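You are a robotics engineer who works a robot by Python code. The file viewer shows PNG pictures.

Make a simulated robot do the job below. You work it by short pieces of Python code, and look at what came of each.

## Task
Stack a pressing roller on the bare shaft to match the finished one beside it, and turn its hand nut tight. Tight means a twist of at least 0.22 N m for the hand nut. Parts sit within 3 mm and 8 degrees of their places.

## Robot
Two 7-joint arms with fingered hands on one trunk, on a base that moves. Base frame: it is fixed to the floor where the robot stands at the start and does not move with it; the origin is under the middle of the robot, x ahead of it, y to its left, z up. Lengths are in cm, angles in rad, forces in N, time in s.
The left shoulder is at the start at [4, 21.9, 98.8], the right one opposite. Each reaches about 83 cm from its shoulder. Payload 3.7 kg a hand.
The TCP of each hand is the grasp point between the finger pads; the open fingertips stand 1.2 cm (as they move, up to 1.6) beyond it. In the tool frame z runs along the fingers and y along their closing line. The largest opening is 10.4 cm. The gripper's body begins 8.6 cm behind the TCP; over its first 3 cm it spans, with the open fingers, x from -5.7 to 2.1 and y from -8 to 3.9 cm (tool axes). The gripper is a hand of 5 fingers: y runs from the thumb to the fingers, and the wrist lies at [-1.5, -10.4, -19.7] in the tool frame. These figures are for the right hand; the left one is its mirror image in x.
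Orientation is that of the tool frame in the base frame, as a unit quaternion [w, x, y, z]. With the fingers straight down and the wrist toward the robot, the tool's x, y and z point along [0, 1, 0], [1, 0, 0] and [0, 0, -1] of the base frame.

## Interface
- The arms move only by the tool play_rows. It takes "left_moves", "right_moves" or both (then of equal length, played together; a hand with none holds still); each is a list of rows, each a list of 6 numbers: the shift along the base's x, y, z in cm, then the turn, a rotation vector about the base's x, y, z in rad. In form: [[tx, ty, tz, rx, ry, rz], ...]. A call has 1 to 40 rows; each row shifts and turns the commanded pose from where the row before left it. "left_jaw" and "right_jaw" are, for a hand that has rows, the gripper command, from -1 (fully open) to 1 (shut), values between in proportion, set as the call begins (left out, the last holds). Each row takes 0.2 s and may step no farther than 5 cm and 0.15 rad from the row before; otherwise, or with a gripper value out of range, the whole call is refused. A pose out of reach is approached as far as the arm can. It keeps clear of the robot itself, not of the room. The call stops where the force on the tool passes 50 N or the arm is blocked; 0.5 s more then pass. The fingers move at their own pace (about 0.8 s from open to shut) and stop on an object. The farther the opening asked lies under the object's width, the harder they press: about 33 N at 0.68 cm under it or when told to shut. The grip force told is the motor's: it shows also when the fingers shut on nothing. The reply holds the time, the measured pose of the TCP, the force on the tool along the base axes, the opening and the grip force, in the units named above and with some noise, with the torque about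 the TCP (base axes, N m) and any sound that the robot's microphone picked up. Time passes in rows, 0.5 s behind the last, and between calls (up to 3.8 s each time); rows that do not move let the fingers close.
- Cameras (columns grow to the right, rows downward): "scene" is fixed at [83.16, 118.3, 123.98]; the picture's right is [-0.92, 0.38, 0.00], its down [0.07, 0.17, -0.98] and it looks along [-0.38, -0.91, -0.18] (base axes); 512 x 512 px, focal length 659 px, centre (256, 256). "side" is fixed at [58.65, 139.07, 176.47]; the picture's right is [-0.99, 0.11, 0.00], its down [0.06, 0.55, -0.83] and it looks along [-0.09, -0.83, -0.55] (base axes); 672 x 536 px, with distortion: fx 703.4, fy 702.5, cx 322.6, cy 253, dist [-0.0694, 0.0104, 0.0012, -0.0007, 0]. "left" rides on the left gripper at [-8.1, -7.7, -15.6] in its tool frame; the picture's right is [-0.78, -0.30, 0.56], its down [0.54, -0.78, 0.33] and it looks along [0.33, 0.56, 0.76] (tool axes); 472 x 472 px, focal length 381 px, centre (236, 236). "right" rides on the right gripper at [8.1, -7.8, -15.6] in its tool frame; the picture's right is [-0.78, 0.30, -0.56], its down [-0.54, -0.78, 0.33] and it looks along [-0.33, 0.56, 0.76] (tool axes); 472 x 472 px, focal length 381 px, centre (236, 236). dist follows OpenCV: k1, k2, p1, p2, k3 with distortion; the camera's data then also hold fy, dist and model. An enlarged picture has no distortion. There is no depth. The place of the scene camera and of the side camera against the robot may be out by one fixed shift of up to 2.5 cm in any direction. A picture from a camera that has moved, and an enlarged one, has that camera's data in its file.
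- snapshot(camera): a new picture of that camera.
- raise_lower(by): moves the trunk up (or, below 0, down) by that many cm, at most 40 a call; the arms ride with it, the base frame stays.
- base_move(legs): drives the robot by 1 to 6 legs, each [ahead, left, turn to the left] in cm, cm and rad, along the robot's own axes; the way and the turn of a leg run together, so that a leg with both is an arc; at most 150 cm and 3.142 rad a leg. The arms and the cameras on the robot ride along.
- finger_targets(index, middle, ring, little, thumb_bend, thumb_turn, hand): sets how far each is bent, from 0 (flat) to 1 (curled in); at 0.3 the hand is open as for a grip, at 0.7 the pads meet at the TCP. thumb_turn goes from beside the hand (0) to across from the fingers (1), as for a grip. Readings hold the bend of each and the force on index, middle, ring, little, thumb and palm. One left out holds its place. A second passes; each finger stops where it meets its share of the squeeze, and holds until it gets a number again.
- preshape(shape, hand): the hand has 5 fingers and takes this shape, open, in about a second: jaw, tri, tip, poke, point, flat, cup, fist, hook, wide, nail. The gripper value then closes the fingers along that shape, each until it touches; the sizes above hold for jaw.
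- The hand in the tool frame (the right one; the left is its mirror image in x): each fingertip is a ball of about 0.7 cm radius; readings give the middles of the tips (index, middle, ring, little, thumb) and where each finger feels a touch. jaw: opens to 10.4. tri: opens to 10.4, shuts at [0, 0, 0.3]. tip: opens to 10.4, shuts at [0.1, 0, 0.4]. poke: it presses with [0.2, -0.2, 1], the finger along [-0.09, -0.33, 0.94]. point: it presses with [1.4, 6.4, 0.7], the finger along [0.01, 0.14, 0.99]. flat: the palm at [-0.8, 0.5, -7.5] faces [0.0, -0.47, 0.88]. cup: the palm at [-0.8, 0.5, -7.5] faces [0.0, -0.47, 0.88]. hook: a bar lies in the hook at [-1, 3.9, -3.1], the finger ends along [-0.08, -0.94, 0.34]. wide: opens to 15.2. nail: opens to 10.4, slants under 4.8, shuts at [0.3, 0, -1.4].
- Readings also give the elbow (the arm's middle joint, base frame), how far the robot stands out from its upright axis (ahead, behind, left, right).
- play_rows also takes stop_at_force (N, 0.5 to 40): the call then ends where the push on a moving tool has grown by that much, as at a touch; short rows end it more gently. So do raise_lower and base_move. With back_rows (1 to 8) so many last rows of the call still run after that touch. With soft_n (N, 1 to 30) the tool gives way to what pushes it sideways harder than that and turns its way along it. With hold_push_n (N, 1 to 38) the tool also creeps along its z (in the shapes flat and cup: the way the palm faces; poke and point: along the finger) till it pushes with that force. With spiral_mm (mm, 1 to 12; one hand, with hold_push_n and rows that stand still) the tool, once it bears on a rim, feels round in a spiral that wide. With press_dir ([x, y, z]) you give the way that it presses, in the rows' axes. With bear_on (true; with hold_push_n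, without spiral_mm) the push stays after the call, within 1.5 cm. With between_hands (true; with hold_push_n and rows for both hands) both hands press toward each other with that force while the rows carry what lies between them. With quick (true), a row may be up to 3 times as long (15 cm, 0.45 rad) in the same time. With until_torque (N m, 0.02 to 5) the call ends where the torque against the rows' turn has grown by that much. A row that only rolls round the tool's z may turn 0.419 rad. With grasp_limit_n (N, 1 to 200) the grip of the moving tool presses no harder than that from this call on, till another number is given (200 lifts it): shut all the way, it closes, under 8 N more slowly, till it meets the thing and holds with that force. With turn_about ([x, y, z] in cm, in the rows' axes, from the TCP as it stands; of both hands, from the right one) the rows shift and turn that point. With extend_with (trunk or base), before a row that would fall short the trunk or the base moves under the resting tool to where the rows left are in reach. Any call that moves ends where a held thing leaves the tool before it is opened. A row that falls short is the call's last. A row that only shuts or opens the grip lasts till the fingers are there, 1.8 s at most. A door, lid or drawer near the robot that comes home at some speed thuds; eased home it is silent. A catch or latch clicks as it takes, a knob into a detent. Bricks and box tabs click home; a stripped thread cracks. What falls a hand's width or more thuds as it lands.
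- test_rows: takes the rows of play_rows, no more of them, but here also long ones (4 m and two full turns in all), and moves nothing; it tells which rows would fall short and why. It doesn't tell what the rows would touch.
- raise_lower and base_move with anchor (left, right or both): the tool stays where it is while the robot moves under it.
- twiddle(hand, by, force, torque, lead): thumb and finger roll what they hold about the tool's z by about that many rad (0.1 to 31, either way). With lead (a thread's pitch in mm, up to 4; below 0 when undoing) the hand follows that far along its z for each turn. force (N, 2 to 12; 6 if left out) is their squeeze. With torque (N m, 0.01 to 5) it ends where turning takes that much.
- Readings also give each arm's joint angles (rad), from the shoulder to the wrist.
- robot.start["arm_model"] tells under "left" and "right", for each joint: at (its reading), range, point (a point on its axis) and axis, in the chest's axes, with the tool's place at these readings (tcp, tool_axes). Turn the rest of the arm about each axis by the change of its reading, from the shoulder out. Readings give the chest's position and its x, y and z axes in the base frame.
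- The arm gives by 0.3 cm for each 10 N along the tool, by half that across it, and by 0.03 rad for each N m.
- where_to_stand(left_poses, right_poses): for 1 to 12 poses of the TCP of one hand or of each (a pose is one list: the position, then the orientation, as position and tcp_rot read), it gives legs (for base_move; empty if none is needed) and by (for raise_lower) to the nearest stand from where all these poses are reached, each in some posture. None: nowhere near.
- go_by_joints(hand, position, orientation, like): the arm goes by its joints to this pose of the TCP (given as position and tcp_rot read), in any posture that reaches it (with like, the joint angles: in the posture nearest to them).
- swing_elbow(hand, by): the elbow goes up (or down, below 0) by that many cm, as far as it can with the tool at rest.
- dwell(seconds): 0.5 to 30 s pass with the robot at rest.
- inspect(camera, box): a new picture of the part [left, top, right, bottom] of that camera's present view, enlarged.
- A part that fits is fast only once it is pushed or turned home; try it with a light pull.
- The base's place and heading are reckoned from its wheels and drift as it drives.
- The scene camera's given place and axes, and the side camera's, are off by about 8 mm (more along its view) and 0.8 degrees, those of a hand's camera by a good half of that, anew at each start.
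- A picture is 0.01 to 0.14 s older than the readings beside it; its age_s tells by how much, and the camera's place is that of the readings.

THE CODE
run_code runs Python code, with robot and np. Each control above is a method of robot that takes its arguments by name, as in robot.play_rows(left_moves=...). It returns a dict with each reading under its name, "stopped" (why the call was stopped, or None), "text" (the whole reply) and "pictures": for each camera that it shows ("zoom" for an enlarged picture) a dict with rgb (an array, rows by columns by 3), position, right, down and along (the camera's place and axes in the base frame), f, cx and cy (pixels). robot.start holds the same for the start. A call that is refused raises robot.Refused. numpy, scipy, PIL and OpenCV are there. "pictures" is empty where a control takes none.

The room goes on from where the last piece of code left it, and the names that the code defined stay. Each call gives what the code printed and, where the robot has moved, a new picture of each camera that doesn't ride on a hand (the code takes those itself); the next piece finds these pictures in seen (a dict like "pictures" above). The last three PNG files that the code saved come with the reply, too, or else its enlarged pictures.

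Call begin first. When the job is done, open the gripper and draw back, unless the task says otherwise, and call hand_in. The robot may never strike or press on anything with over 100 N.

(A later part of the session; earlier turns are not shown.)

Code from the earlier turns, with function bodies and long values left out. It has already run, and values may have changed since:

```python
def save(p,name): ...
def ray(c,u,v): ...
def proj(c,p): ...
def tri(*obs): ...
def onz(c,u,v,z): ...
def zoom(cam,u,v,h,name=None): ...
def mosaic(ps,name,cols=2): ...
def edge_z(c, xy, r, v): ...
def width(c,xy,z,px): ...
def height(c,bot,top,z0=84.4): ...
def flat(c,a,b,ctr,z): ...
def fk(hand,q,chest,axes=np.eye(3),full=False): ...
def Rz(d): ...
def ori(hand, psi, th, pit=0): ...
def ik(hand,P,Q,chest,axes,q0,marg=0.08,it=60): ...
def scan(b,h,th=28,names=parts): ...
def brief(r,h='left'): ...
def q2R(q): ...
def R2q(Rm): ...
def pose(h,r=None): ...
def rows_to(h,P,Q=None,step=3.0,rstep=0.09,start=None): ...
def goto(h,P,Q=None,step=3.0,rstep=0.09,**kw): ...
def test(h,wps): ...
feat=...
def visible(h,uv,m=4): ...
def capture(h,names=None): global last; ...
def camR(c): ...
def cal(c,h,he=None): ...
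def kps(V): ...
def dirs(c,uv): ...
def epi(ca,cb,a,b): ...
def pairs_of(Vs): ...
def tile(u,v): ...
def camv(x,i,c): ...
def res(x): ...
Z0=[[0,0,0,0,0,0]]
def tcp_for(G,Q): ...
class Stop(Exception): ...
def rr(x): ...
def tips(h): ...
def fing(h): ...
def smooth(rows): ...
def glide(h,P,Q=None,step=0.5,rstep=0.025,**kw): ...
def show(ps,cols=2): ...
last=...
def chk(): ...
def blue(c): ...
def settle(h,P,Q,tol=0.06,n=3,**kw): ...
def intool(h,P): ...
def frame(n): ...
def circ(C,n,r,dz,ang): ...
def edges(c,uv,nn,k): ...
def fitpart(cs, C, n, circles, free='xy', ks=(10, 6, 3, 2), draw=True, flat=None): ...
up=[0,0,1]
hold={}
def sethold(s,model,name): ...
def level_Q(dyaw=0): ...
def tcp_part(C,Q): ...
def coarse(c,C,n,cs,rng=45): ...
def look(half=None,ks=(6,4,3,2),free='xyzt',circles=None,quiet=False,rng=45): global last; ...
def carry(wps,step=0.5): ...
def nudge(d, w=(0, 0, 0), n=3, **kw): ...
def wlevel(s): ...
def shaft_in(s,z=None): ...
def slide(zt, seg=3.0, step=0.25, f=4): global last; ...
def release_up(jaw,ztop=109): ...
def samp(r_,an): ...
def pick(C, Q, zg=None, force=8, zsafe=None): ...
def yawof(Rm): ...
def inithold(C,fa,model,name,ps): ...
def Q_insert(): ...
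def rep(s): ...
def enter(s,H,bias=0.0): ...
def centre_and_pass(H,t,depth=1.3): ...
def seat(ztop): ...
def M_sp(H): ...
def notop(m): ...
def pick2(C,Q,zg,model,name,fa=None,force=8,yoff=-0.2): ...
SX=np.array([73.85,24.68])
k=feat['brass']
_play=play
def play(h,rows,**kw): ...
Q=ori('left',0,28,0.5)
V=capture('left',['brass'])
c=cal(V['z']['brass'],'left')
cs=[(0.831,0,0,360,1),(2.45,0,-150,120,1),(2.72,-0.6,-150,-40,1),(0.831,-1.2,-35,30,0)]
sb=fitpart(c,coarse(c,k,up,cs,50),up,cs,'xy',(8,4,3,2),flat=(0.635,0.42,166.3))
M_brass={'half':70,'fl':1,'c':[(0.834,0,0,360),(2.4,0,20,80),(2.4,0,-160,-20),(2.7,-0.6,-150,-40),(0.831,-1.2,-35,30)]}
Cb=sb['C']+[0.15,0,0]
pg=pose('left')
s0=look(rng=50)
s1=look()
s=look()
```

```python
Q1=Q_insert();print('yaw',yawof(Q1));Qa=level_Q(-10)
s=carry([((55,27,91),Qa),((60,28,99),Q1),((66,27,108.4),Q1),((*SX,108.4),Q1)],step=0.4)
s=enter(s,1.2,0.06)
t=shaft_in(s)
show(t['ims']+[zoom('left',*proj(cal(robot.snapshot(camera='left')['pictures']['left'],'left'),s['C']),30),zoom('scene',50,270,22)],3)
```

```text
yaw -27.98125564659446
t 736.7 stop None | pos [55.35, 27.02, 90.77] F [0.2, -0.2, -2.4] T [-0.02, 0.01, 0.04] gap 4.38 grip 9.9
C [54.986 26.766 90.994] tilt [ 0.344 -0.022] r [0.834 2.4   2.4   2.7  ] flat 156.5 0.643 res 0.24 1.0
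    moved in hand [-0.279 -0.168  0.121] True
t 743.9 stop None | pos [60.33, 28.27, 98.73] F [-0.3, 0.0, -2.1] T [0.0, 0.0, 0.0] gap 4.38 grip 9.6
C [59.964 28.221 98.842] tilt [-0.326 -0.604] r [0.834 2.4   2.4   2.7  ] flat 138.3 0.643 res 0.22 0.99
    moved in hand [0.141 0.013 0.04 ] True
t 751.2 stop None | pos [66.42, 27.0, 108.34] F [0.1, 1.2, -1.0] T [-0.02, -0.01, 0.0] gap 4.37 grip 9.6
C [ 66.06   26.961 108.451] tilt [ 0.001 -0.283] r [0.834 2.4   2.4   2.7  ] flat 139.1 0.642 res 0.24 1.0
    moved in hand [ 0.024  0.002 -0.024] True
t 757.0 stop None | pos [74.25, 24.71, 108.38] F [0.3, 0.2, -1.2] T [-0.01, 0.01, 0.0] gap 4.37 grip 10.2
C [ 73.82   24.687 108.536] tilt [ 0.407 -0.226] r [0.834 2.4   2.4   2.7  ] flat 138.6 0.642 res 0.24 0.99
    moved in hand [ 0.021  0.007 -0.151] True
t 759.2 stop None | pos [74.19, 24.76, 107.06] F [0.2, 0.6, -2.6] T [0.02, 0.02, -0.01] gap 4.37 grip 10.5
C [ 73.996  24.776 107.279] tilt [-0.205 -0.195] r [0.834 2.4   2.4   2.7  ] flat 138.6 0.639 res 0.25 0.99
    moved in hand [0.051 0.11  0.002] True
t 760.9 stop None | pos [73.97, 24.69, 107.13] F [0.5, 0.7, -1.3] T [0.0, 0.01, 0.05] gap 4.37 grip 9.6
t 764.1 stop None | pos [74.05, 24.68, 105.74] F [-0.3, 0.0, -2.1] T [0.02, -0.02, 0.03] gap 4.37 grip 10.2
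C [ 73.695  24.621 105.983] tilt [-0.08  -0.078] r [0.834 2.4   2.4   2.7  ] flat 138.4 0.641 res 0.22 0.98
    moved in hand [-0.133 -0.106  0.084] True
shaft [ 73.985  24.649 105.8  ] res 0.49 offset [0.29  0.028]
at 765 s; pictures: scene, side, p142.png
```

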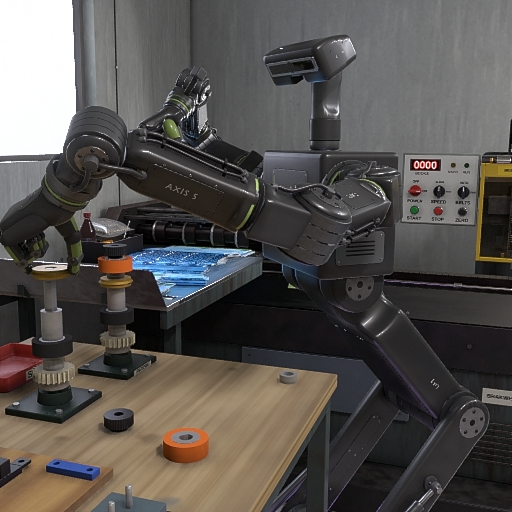

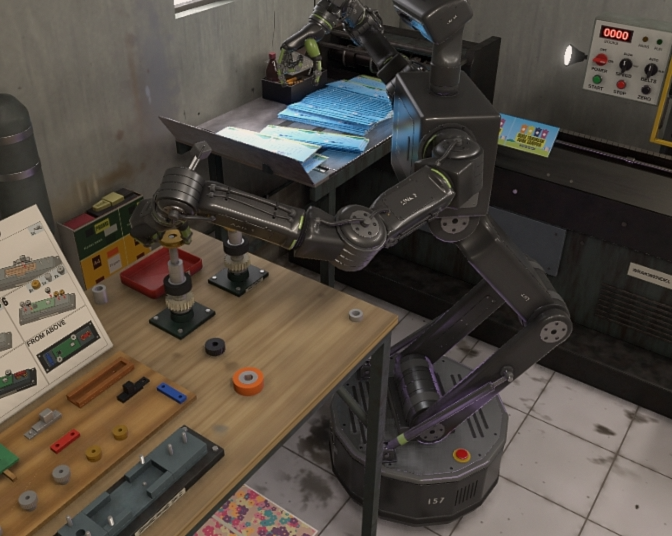

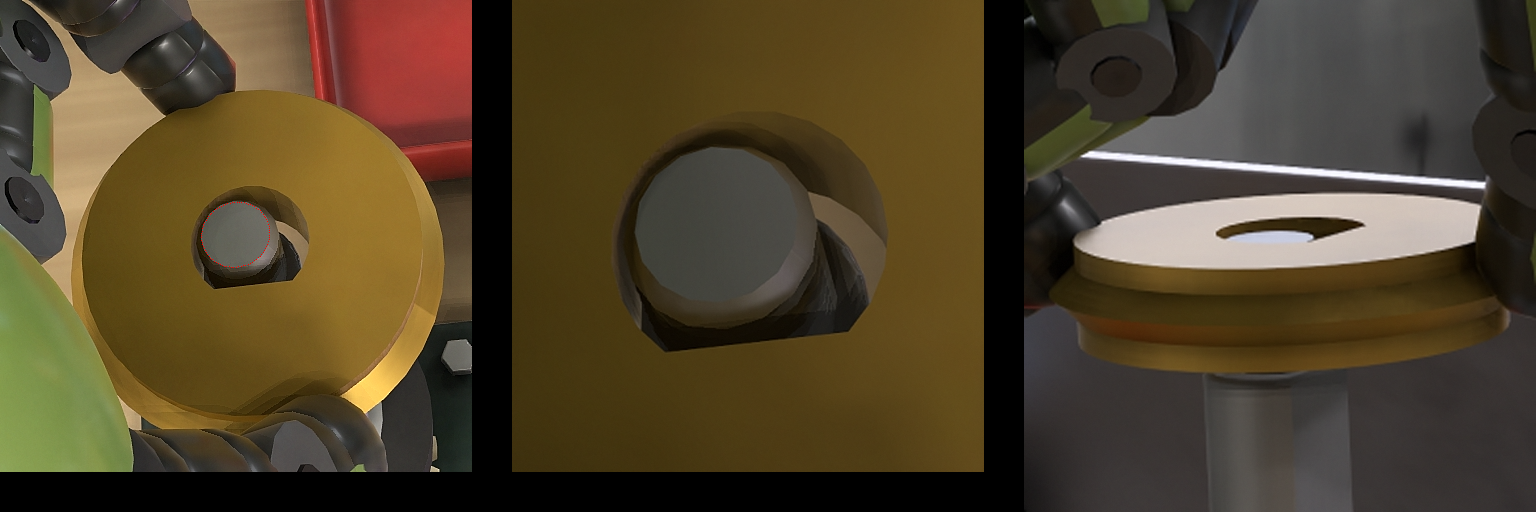

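```python
def centre_and_pass(H,t,depth=1.3):
    for k_ in range(4):
        nudge([*(t['off']*0.85),0],n=3,show=False)
        s=look(circles=notop(hold['model']),free='xyz');t=shaft_in(s)
        if np.linalg.norm(t['off'])<0.06:break
    else:
        show(t['ims']);raise Stop('not centred')
    play('left',[[0,0,-0.06,0,0,0]]*int(depth/0.06),stop_at_force=2,ok=True);fing('left')
    return s,t,last['stopped']
s,t,st=centre_and_pass(1.2,t)
ok=False
if not st:
    ok=seat(100.0+1.2);print(ok)
    if ok:release_up(-0.35)
show(t['ims']+[zoom('scene',54,320,60),zoom('side',178,270,40)],3)
```

```text
C [ 73.953  24.727 105.974] tilt [-0.08  -0.078] r [0.834 2.4   2.4   2.7  ] flat 137.5 0.644 res 0.25 0.99
    moved in hand [ 0.103  0.123 -0.079] True
shaft [ 74.069  24.679 105.8  ] res 0.5 offset [ 0.116 -0.048]
C [ 74.071  24.699 105.758] tilt [-0.08  -0.078] r [0.834 2.4   2.4   2.7  ] flat 140.2 0.633 res 0.25 0.97
    moved in hand [ 0.051 -0.012  0.196] True
shaft [ 74.015  24.722 105.8  ] res 0.28 offset [-0.055  0.023]
C [ 74.093  24.741 105.765] tilt [-0.08  -0.078] r [0.834 2.4   2.4   2.7  ] flat 139.4 0.631 res 0.24 0.94
    moved in hand [ 0.038 -0.    -0.029] True
shaft [ 74.013  24.724 105.8  ] res 0.27 offset [-0.08  -0.017]
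C [ 73.951  24.794 105.779] tilt [-0.08  -0.078] r [0.834 2.4   2.4   2.7  ] flat 138.3 0.639 res 0.26 0.97
    moved in hand [ 0.056 -0.071  0.01 ] True
shaft [ 73.971  24.73  105.8  ] res 0.27 offset [ 0.02  -0.063]
Traceback (most recent call last):
  File "code76", line 11, in <module>
    s,t,st=centre_and_pass(1.2,t)
           ~~~~~~~~~~~~~~~^^^^^^^
  File "code76", line 8, in centre_and_pass
    show(t['ims']);raise Stop('not centred')
                   ^^^^^^^^^^^^^^^^^^^^^^^^^
Stop: not centred
at 770 s; pictures: scene, side, p143.png
```

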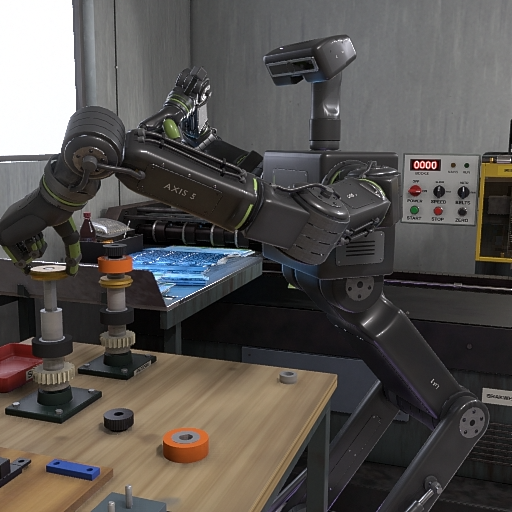

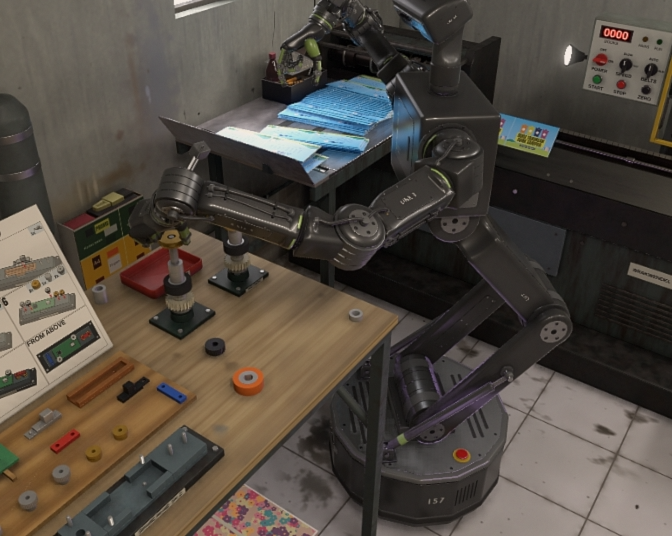

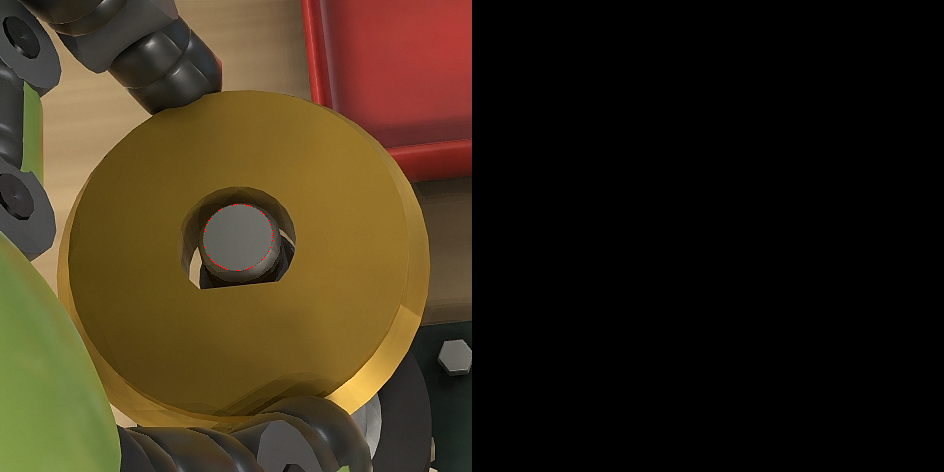

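```python
play('left',[[0.004,-0.012,-0.06,0,0,0]]*3+[[0,0,-0.06,0,0,0]]*18,stop_at_force=2,ok=True);fing('left')
st=last['stopped'];z_a=zoom('scene',50,275,22);ok=False
if not st:
    ok=seat(100.0+1.2);print(ok)
    if ok:release_up(-0.35)
show([z_a,zoom('scene',54,320,60),zoom('side',178,270,40)],3)
```

```text
t 774.9 stop None | pos [74.28, 24.68, 104.49] F [-0.9, -0.6, -1.8] T [-0.03, -0.02, -0.01] gap 4.29 grip 9.7
  fingers [9.7, 0.0, 0.1, 0.1, 9.8, 0.0] tips [0.13, 2.79, 0.41] [0.0, -3.13, 0.26] z [104.074 104.253] touch [[0.12, 2.48, 0.36], None, None, None, [-0.06, -2.64, 0.27]]
t 778.3 stop None | pos [74.28, 24.75, 101.84] F [0.7, 0.3, -2.7] T [-0.03, -0.01, 0.0] gap 4.37 grip 10.2
   elbow [41.53, 39.22, 110.0] [10.3, 0.0, 0.0, 0.0, 9.8, 0.1]
t 781.2 stop stopped in row 12 (left hand): the force on the tool changed by as much as was asked; the commanded pose now lies on the row's line, as far along as the tool got | pos [74.17, 24.7, 101.14] F [0.6, 0.3, -0.6] T [0.0, 0.03, -0.02] gap 4.37 grip 10.2
  fingers [10.3, 0.1, 0.1, 0.1, 9.8, 0.1] tips [0.07, 2.85, 0.44] [0.0, -3.13, 0.26] z [100.727 100.903] touch [[0.01, 2.38, 0.39], None, None, None, [-0.04, -2.53, 0.25]]
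part top z 101.16 expected 101.2
True
t 783.0 stop None | pos [74.16, 24.71, 101.12] F [0.2, -0.6, 0.5] T [0.0, 0.01, 0.01] gap 7.17 grip 0.1
  fingers [0.0, 0.0, 0.0, 0.0, 0.0, 0.1] tips [0.03, 4.23, 0.39] [-0.05, -4.35, 0.32] z [100.773 100.851] touch None
t 784.6 stop None | pos [74.42, 24.68, 102.62] F [-0.3, -0.5, -0.6] T [0.03, 0.0, -0.01] gap 7.17 grip 0.1
t 788.3 stop None | pos [74.15, 24.66, 108.78] F [0.4, -0.3, -0.7] T [0.03, 0.01, -0.02] gap 7.17 grip 0.2
at 788 s; pictures: scene, side, p144.png
```

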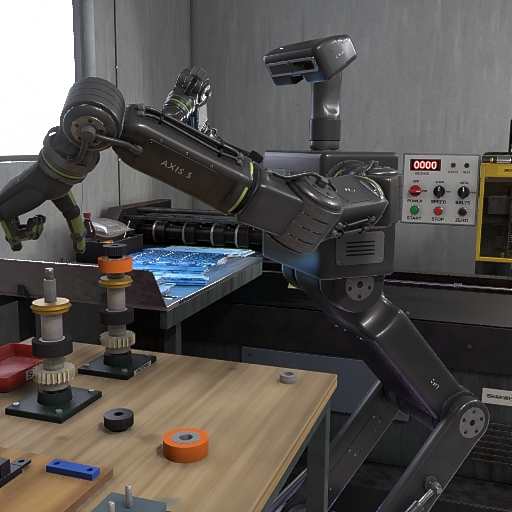

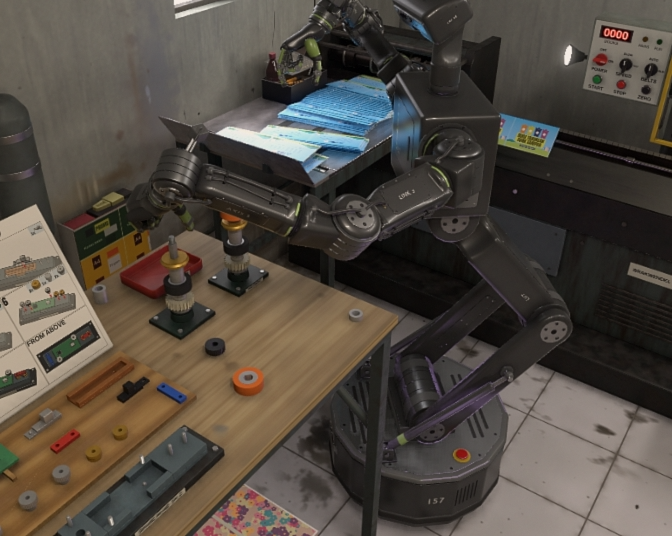

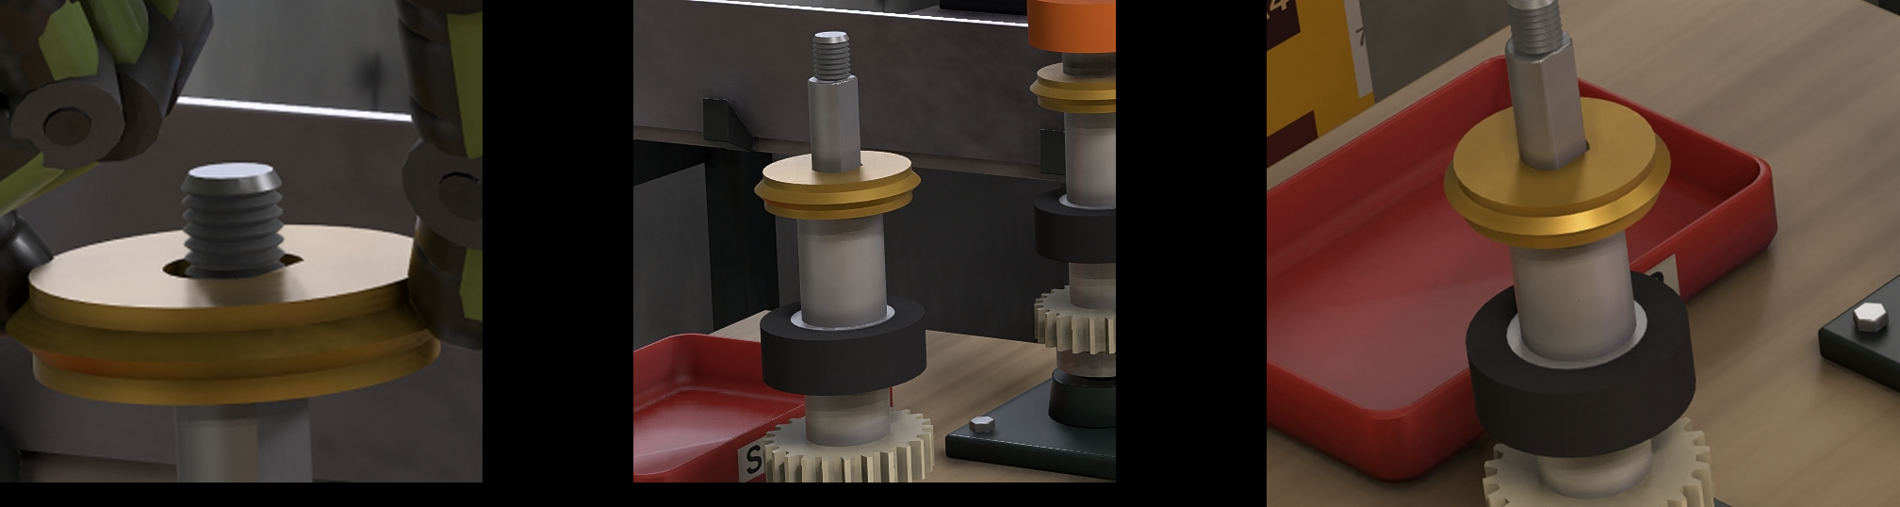

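```python
k=feat['short'];Q=ori('left',-55,26,0.5)
test('left',[((62,32,108),ori('left',-30,28,.5)),((k[0]+4,k[1]+2,100),Q),(tcp_for((k[0],k[1],91),Q),Q),(tcp_for((k[0],k[1],87),Q),Q)])
goto('left',(62,32,109),ori('left',-30,28,.5),step=2,jaw=0.17)
goto('left',(k[0]+4,k[1]+2,100),Q,step=2);print(last['left_elbow'],last['left_joint angles'])
goto('left',tcp_for((k[0],k[1],90.5),Q),Q,step=0.8,stop_at_force=4);print(last['left_elbow'],last['left_joint angles'])
V=capture('left',[])
c=cal(zoom('left',*proj(cal(V['full'],'left'),k),48),'left');y0=-55
cs=[(1.396,0,y0-130,y0+130,0),(0.833,0,0,360,0)]
ss=fitpart(c,coarse(c,k,up,cs,70),up,cs,'xyz',(6,4,3,2));rep(ss)
show([V['full']]+ss['ims']+[zoom('scene',288,360,50)],3)
```

```text
every row is in reach
left fingertips at the last pose, as now bent (base frame): [[41.6, 24.8, 87.2], [41.5, 30.4, 91.3], [42.7, 31.7, 91.3], [43.7, 32.5, 91.5], [36.8, 31.8, 87.2]]
t 790.5 stop None | pos [61.89, 32.08, 109.2] F [-0.4, 0.5, 0.1] T [-0.01, 0.0, -0.03] gap 4.43 grip 0.1
t 793.7 stop None | pos [43.57, 30.17, 100.07] F [-0.1, 0.2, 0.1] T [-0.06, 0.0, 0.03] gap 4.43 grip 0.1
[16.58, 49.37, 115.95] [0.846, 1.737, -0.784, 1.911, 2.454, -1.37, -0.646]
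t 798.4 stop None | pos [39.2, 28.46, 90.66] F [0.6, -0.2, -0.2] T [-0.01, 0.02, 0.0] gap 4.43 grip 0.0
[14.46, 49.18, 117.72] [0.763, 1.845, -1.077, 2.087, 2.449, -1.052, -0.885]
C [39.285 27.967 87.366] tilt [0. 0.] r [1.396 0.833] flat 0 0 res 0.22 0.98
at 799 s; pictures: scene, side, p145.png
```

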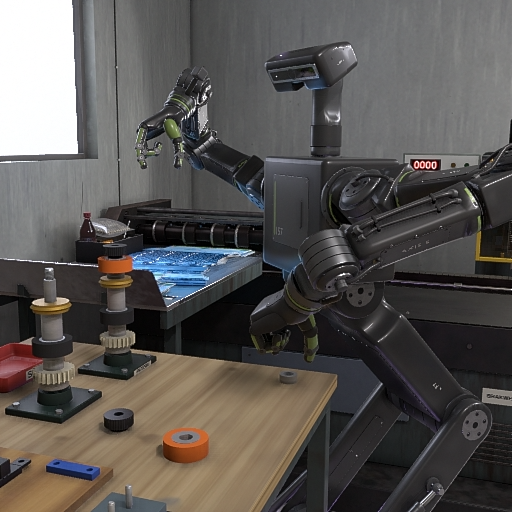

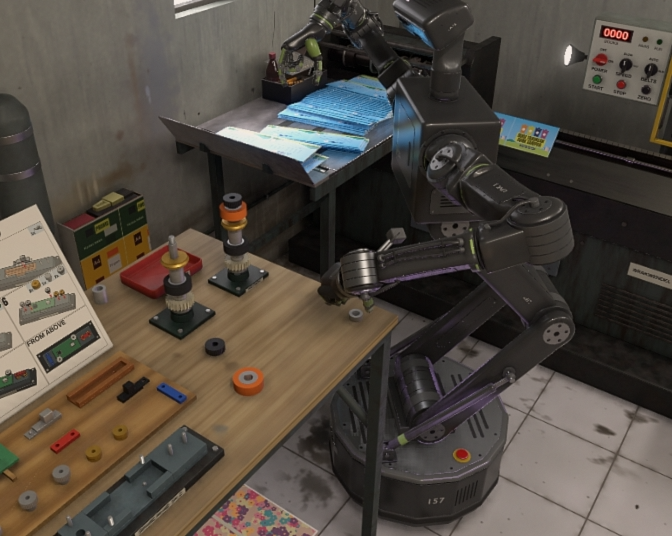

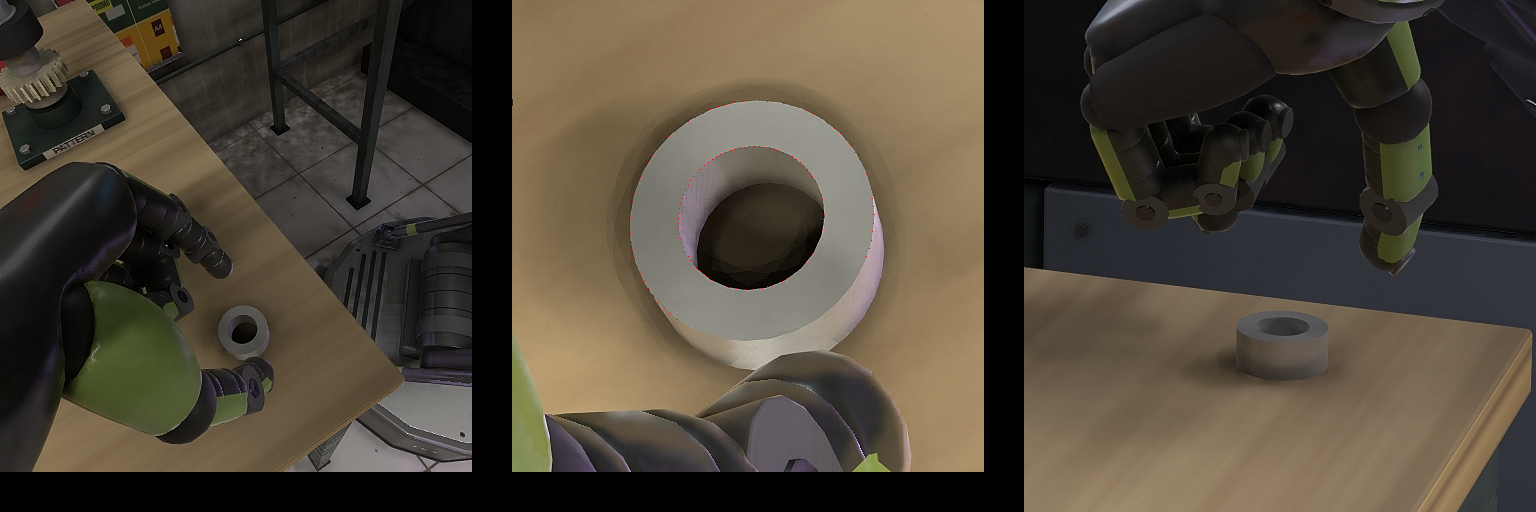

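```python
d=Q[:,1].copy();d[2]=0;G=np.r_[ss['C'][:2],87.55]+0.25*d
glide('left',tcp_for(G,Q),Q,step=0.4,stop_at_force=3);settle('left',tcp_for(G,Q),Q)
inithold(ss['C'],None,M_sp(1.2),'short',pose('left'));s=look(free='xyz',rng=50)
p,Rm=pose('left');e=s['C']+0.25*d-(p+0.35*Rm[:,2]);e[2]=0;print(e)
if s['good'] and np.linalg.norm(e)>0.1:play('left',[list(e/2)+[0,0,0]]*2+Z0)
play('left',[[0,0,-0.08,0,0,0]]*12,stop_at_force=2,ok=True);fing('left')
play('left',Z0*6,jaw=1,grasp_limit_n=6,hold_push_n=2.0,press_dir=[0,0,-1]);fing('left')
inithold(ss['C'],None,M_sp(1.2),'short',pose('left'))
s0=look(rng=60)
play('left',[[0,0,0.12,0,0,0]]*10);fing('left')
s1=look()
play('left',[[0.5,0.1,0.1,0,0,0]]*8);fing('left')
s=look()
show(s0['ims']+s1['ims']+s['ims']+[zoom('scene',262,362,26)],2)
```

```text
t 801.6 stop None | pos [39.63, 27.58, 87.93] F [-0.4, 0.3, -0.4] T [0.02, 0.03, 0.0] gap 4.43 grip 0.1
C [39.364 28.118 87.542] tilt [-0.  0.] r [1.396 1.396 0.833 0.833] flat 0 0 res 0.24 0.98
    moved in hand [ 0.065 -0.073 -0.228] True
[0.094 0.182 0.   ]
t 804.5 stop None | pos [39.66, 27.9, 87.94] F [0.2, 0.0, -0.1] T [0.0, 0.04, -0.01] gap 4.43 grip 0.0
t 807.2 stop stopped in row 11 (left hand): the force on the tool changed by as much as was asked; the commanded pose now lies on the row's line, as far along as the tool got | pos [39.6, 28.1, 87.31] F [-0.3, 0.3, 0.5] T [0.0, 0.01, 0.0] gap 4.43 grip 0.1
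  fingers [0.0, 0.1, 0.0, 0.1, 0.2, 0.0] tips [-0.01, 2.84, 0.39] [-0.04, -2.99, 0.34] z [86.966 87.02 ] touch None
t 810.1 stop None | pos [39.63, 28.09, 87.3] F [-0.7, 0.4, 1.9] T [0.04, 0.05, 0.01] gap 2.35 grip 6.4
  fingers [5.8, 0.0, 0.0, 0.1, 7.6, 0.1] tips [0.05, 1.67, 0.36] [-0.16, -2.0, 0.33] z [86.954 87.075] touch [[-0.03, 1.36, 0.46], None, None, None, [0.12, -1.7, 0.55]]
C [39.416 28.105 87.486] tilt [0.029 0.065] r [1.396 1.396 0.833 0.833] flat 0 0 res 0.25 0.99
    moved in hand [ 0.114 -0.038 -0.189] True
t 813.1 stop None | pos [39.65, 28.0, 88.37] F [0.3, 0.7, -0.3] T [0.03, -0.01, 0.01] gap 2.42 grip 2.8
  fingers [3.0, 0.0, 0.1, 0.0, 3.1, 0.0] tips [-0.01, 1.8, 0.4] [-0.05, -2.03, 0.28] z [88.02  88.135] touch [[0.06, 1.24, 0.38], None, None, None, [0.03, -1.34, 0.32]]
C [39.371 28.078 88.589] tilt [ 0.403 -0.595] r [1.396 1.396 0.833 0.833] flat 0 0 res 0.25 1.0
    moved in hand [-0.035 -0.088 -0.032] True
t 815.5 stop None | pos [43.66, 28.76, 89.16] F [0.5, 0.3, 0.8] T [-0.02, -0.02, 0.03] gap 2.42 grip 2.9
  fingers [2.7, 0.1, 0.0, 0.1, 2.8, 0.0] tips [-0.01, 1.8, 0.4] [-0.1, -1.95, 0.27] z [88.809 88.958] touch [[0.03, 1.27, 0.41], None, None, None, [-0.13, -1.42, 0.28]]
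C [43.335 28.844 89.311] tilt [ 0.478 -0.683] r [1.396 1.396 0.833 0.833] flat 0 0 res 0.25 0.97
    moved in hand [-0.004 -0.038  0.088] True
at 816 s; pictures: scene, side, p146.png
```

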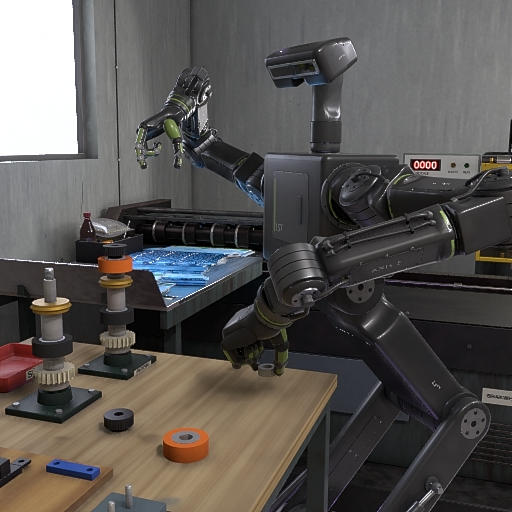

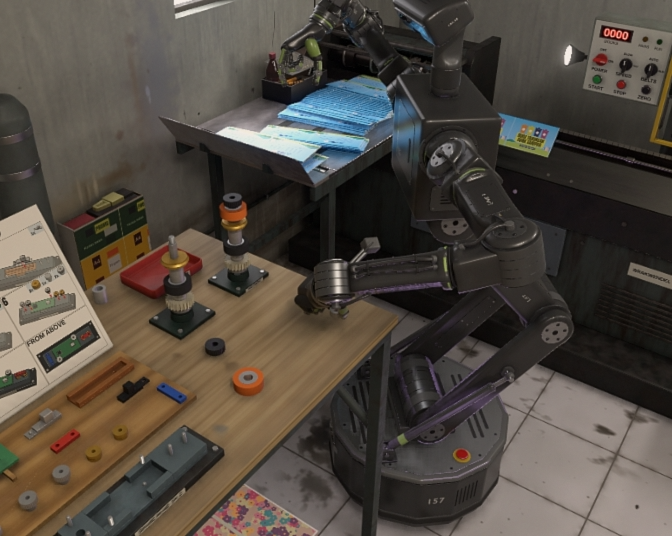

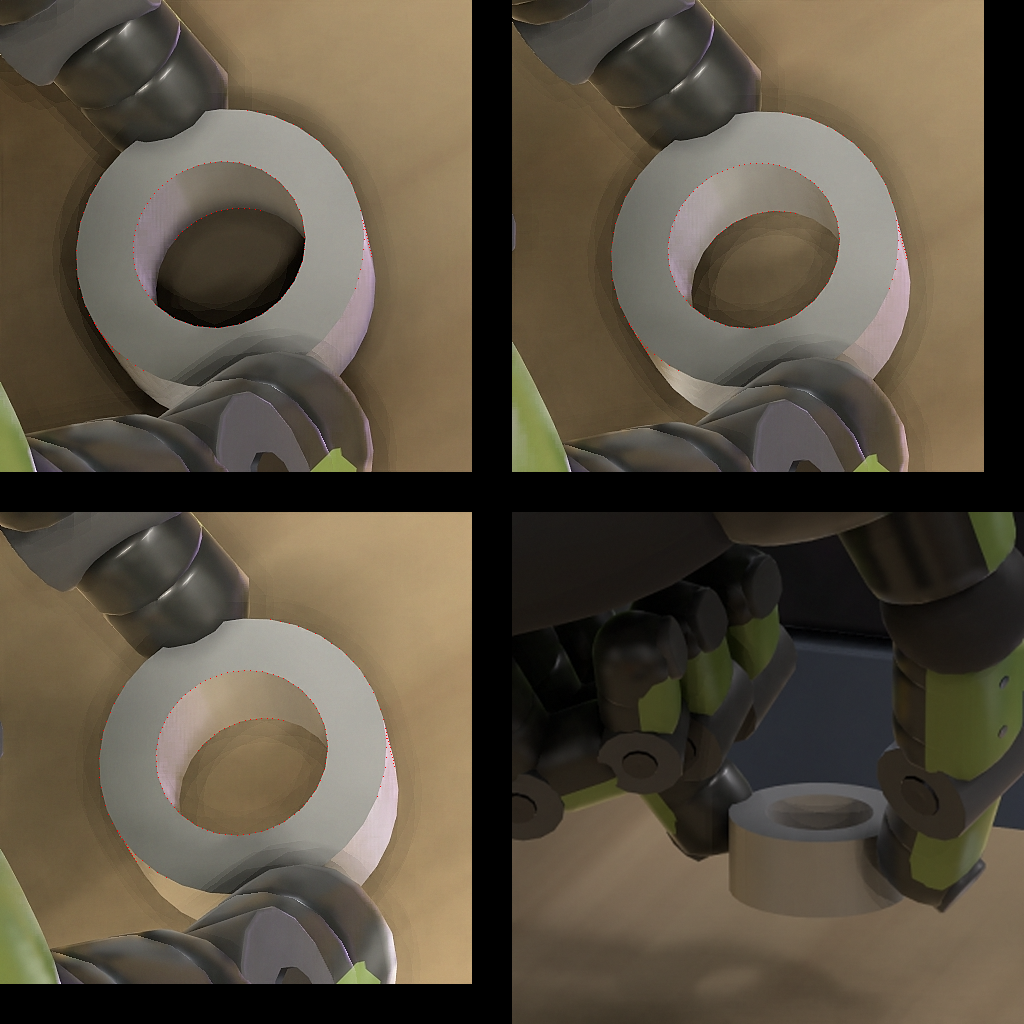

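```python
Qa=level_Q(20);Q1=level_Q(45)
s=carry([((54,29,91),Qa),((61,29,99),Q1),((66,27,108.4),Q1),((*SX,108.4),Q1)],step=0.4)
SX=np.array([73.88,24.68])
s=enter(s,1.2,0.0)
t=shaft_in(s)
show(t['ims']+[zoom('left',*proj(cal(robot.snapshot(camera='left')['pictures']['left'],'left'),s['C']),30),zoom('scene',50,270,22)],3)
```

```text
t 822.9 stop None | pos [54.28, 29.08, 90.76] F [-1.0, 0.1, -0.5] T [-0.02, 0.0, -0.02] gap 2.15 grip 2.5
C [54.075 28.986 90.884] tilt [-1.825  1.089] r [1.396 1.396 0.833 0.833] flat 0 0 res 0.24 0.98
    moved in hand [0.046 0.156 0.007] True
t 830.0 stop None | pos [60.99, 29.01, 98.87] F [-0.4, 0.1, 0.0] T [0.01, -0.01, -0.02] gap 2.15 grip 3.1
C [60.897 28.904 99.002] tilt [-2.08  -0.086] r [1.396 1.396 0.833 0.833] flat 0 0 res 0.25 0.98
    moved in hand [ 0.086  0.039 -0.051] True
t 837.7 stop None | pos [66.12, 27.2, 108.53] F [0.5, -0.1, 0.5] T [-0.02, -0.03, 0.02] gap 2.15 grip 3.4
C [ 65.787  26.96  108.63 ] tilt [-2.087 -0.438] r [1.396 1.396 0.833 0.833] flat 0 0 res 0.24 0.99
    moved in hand [-0.16  -0.202  0.088] True
t 843.5 stop None | pos [74.08, 24.83, 108.23] F [-0.3, 0.5, -0.2] T [-0.07, -0.01, 0.03] gap 2.15 grip 2.9
C [ 73.824  24.705 108.348] tilt [-2.052 -0.142] r [1.396 1.396 0.833 0.833] flat 0 0 res 0.25 0.98
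    moved in hand [ 0.107  0.036 -0.061] True
t 845.7 stop None | pos [74.22, 24.7, 107.13] F [-0.2, -0.6, -0.7] T [-0.01, 0.0, -0.02] gap 2.15 grip 3.0
C [ 73.939  24.581 107.369] tilt [-0.025  0.224] r [1.396 1.396 0.833 0.833] flat 0 0 res 0.24 0.99
    moved in hand [-0.053 -0.04  -0.063] True
t 847.4 stop None | pos [74.13, 24.9, 107.41] F [-0.6, -0.3, -0.7] T [-0.02, -0.02, -0.01] gap 2.15 grip 2.6
t 850.6 stop None | pos [73.98, 24.74, 105.71] F [-0.1, 0.3, -0.4] T [-0.01, -0.01, -0.03] gap 2.15 grip 2.8
C [ 73.764  24.685 105.788] tilt [0.226 0.401] r [1.396 1.396 0.833 0.833] flat 0 0 res 0.25 0.97
    moved in hand [0.118 0.058 0.096] True
shaft [ 73.844  24.631 105.8  ] res 0.47 offset [ 0.08  -0.054]
at 851 s; pictures: scene, side, p147.png
```

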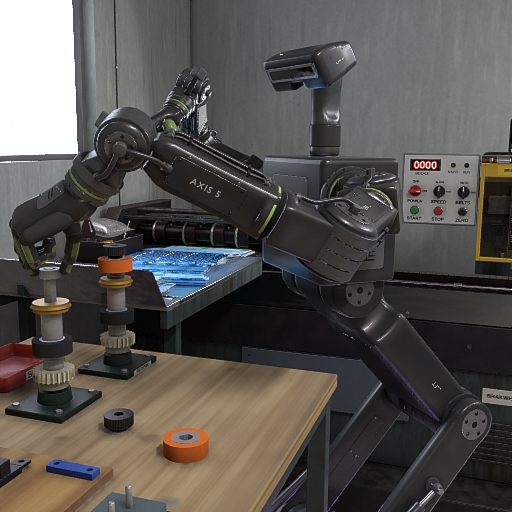

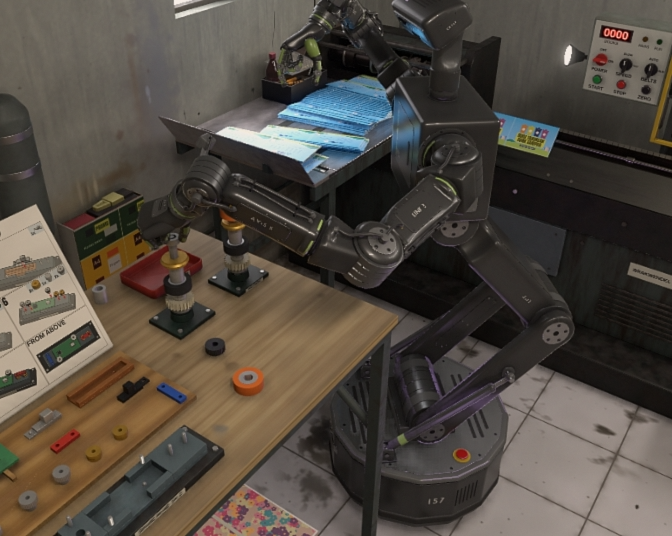

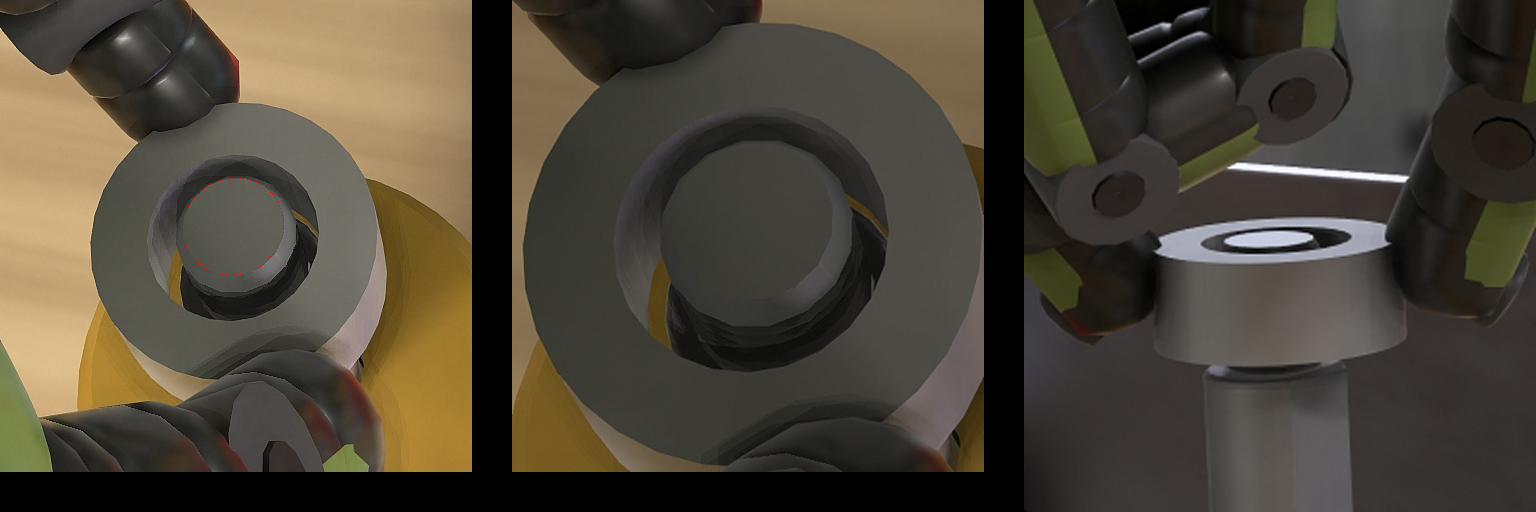

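```python
def centre_and_pass(H,t,depth=1.3):
    for k_ in range(4):
        nudge([*(t['off']*0.85),0],n=3,show=False)
        s=look(circles=notop(hold['model']),free='xyz');t=shaft_in(s)
        if np.linalg.norm(t['off'])<0.075:break
    else:
        show(t['ims']);raise Stop('not centred')
    play('left',[[0,0,-0.06,0,0,0]]*int(depth/0.06),stop_at_force=2,ok=True);fing('left')
    return s,t,last['stopped']
s,t,st=centre_and_pass(1.2,t)
ok=False
if not st:
    ok=seat(101.2+1.2);print(ok)
    if ok:
        release_up(0.1)
        k=feat['orange']
        for ps in(110,120):
            Q=ori('left',ps,28,.5);Q1=ori('left',ps-135.4,28,.5)
            test('left',[((64,38,110),ori('left',40,28,.5)),((k[0],k[1],102),Q),(tcp_for((k[0],k[1],87.3),Q),Q),((k[0],k[1]-2,92),ori('left',ps-45,28,.5)),((62,38,99),ori('left',ps-90,28,.5)),((66,30,109),Q1),((74.2,24.8,109),Q1),((74.2,24.8,103.5),Q1)])
show(t['ims']+[zoom('scene',54,320,60),zoom('side',178,270,40)],3)
```

```text
C [ 73.964  24.653 105.829] tilt [0.226 0.401] r [1.396 1.396 0.833 1.396] flat 0 0 res 0.24 0.97
    moved in hand [0.03  0.104 0.071] True
shaft [ 73.93   24.607 105.8  ] res 0.31 offset [-0.033 -0.046]
t 857.3 stop None | pos [74.13, 24.85, 104.47] F [-0.1, -0.1, 0.3] T [0.02, -0.02, 0.02] gap 2.15 grip 2.6
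  fingers [2.9, 0.0, 0.0, 0.0, 2.9, 0.0] tips [-0.01, 1.8, 0.4] [-0.05, -2.07, 0.3] z [104.084 104.261] touch [[0.03, 1.4, 0.36], None, None, None, [0.08, -1.4, 0.45]]
t 859.6 stop None | pos [74.12, 24.89, 103.04] F [-0.5, -0.5, -0.3] T [0.0, -0.01, -0.01] gap 2.15 grip 3.0
   elbow [39.06, 41.39, 109.01] [3.0, 0.1, 0.0, 0.1, 2.8, 0.0]
t 862.9 stop stopped in row 14 (left hand): the force on the tool changed by as much as was asked; the commanded pose now lies on the row's line, as far along as the tool got | pos [74.09, 24.87, 102.25] F [0.1, 0.6, 0.8] T [0.01, -0.05, 0.03] gap 2.27 grip 4.1
  fingers [4.4, 0.0, 0.0, 0.1, 3.7, 0.1] tips [-0.01, 1.8, 0.4] [-0.05, -2.07, 0.3] z [101.867 102.039] touch [[0.11, 1.42, 0.41], None, None, None, [-0.09, -1.45, 0.33]]
part top z 102.24 expected 102.4
True
t 864.8 stop None | pos [74.09, 24.86, 102.21] F [0.2, 0.2, 0.8] T [0.01, -0.01, 0.0] gap 4.77 grip 0.1
  fingers [0.0, 0.0, 0.0, 0.0, 0.0, 0.1] tips [0.06, 3.1, 0.45] [-0.02, -3.13, 0.28] z [101.725 102.026] touch None
t 866.4 stop None | pos [74.19, 24.8, 103.74] F [0.3, -0.1, -0.2] T [0.0, 0.01, 0.0] gap 4.77 grip 0.0
t 869.7 stop None | pos [74.16, 24.82, 108.9] F [0.1, 0.4, 0.8] T [0.0, -0.02, 0.01] gap 4.77 grip 0.0
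every row is in reach
left fingertips at the last pose, as now bent (base frame): [[76.8, 23.3, 103.2], [75.0, 27.7, 107.3], [75.5, 29.5, 107.2], [76.0, 30.7, 107.3], [71.2, 26.0, 103.3]]
every row is in reach
left fingertips at the last pose, as now bent (base frame): [[77.1, 23.8, 103.2], [74.5, 27.8, 107.3], [74.7, 29.7, 107.2], [74.9, 31.0, 107.3], [71.1, 25.5, 103.3]]
at 870 s; pictures: scene, side, p148.png
```

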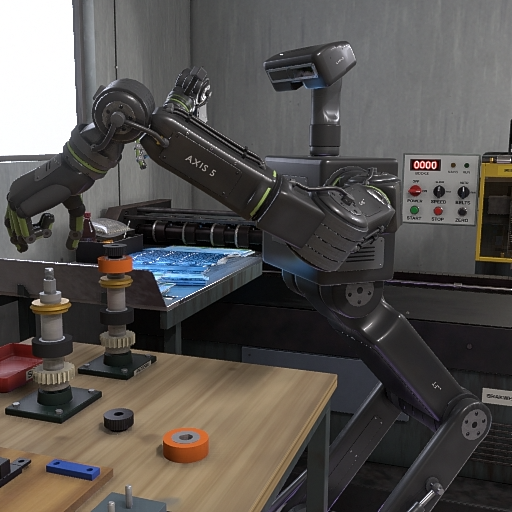

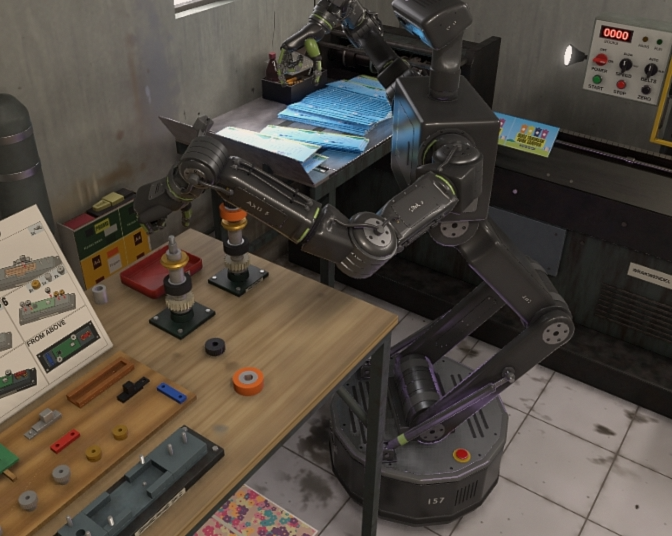

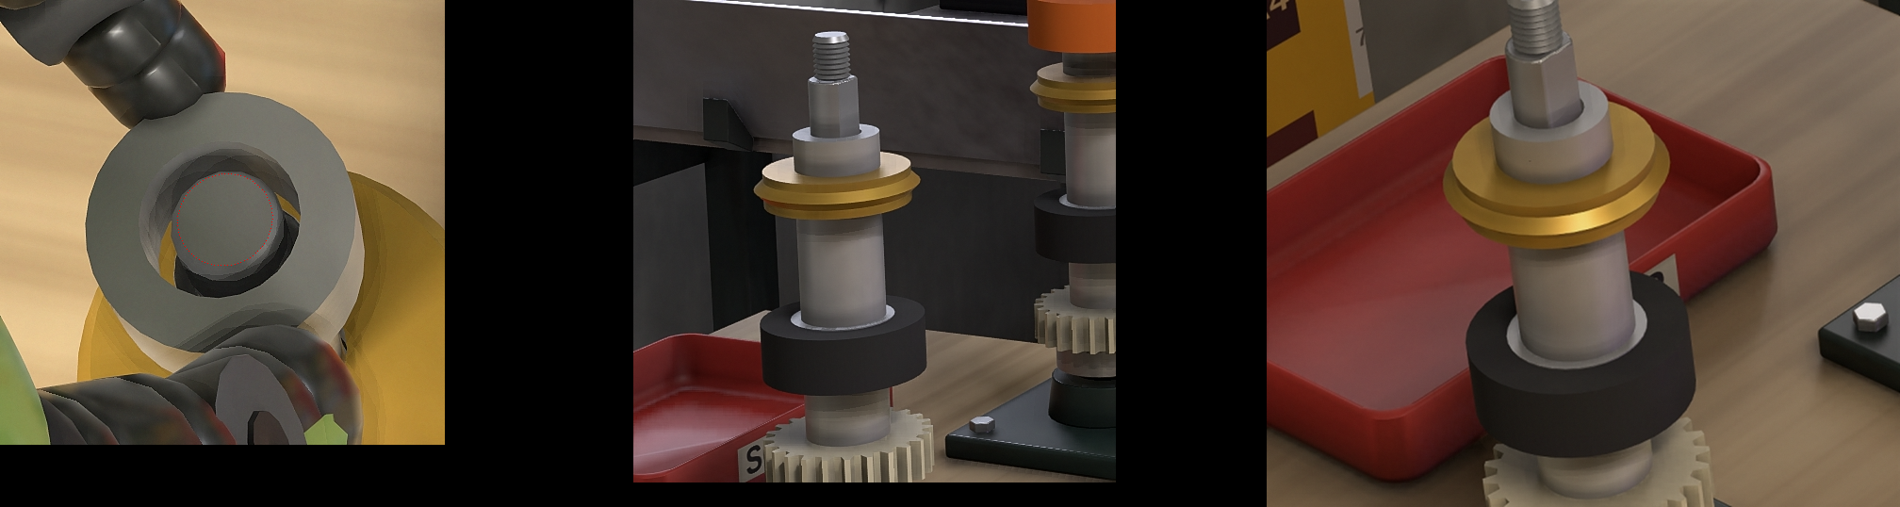

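```python
k=feat['orange'];Q=ori('left',115,28,.5)
goto('left',(64,38,110),ori('left',40,28,.5),step=2,rstep=0.07,jaw=-0.38);print(last['left_elbow'])
goto('left',(k[0],k[1],102),Q,step=2,rstep=0.06);print(last['left_elbow'],last['left_joint angles'])
goto('left',tcp_for((k[0],k[1],92),Q),Q,step=0.8,stop_at_force=4);print(last['left_elbow'],last['left_joint angles'])
V=capture('left',['orange']);c=cal(V['z']['orange'],'left');y0=115
cs=[(0.831,0,0,360,1),(1.696,0,0,360,0),(2.69,-0.03,y0-120,y0+100,1),(0.831,-2.0,y0-30,y0+25,0)]
so=fitpart(c,coarse(c,k,up,cs,60),up,cs,'xy',(8,4,3,2),flat=(0.635,0.42,-86));rep(so)
show([V['full']]+so['ims']+[zoom('scene',186,400,80)],3)
```

```text
t 872.8 stop None | pos [63.98, 38.0, 109.96] F [0.1, 0.1, -0.1] T [-0.04, -0.04, 0.01] gap 7.18 grip 0.1
[25.53, 48.95, 111.79]
t 877.7 stop None | pos [61.09, 44.96, 102.08] F [-0.6, 0.3, 0.3] T [0.0, -0.02, -0.03] gap 7.18 grip 0.2
[31.19, 46.88, 115.58] [1.817, 1.204, -1.67, 1.836, 0.937, -2.011, 2.599]
t 882.0 stop None | pos [60.93, 45.04, 92.43] F [0.2, 0.6, 0.1] T [0.04, 0.01, 0.01] gap 7.18 grip 0.1
[31.72, 46.87, 113.18] [1.6, 1.213, -1.737, 1.855, 0.85, -1.838, 2.773]
C [61.187 44.807 88.248] tilt [0. 0.] r [0.832 1.696 2.69  0.831] flat -85.5 0.639 res 0.23 1.0
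at 882 s; pictures: scene, side, p149.png
```

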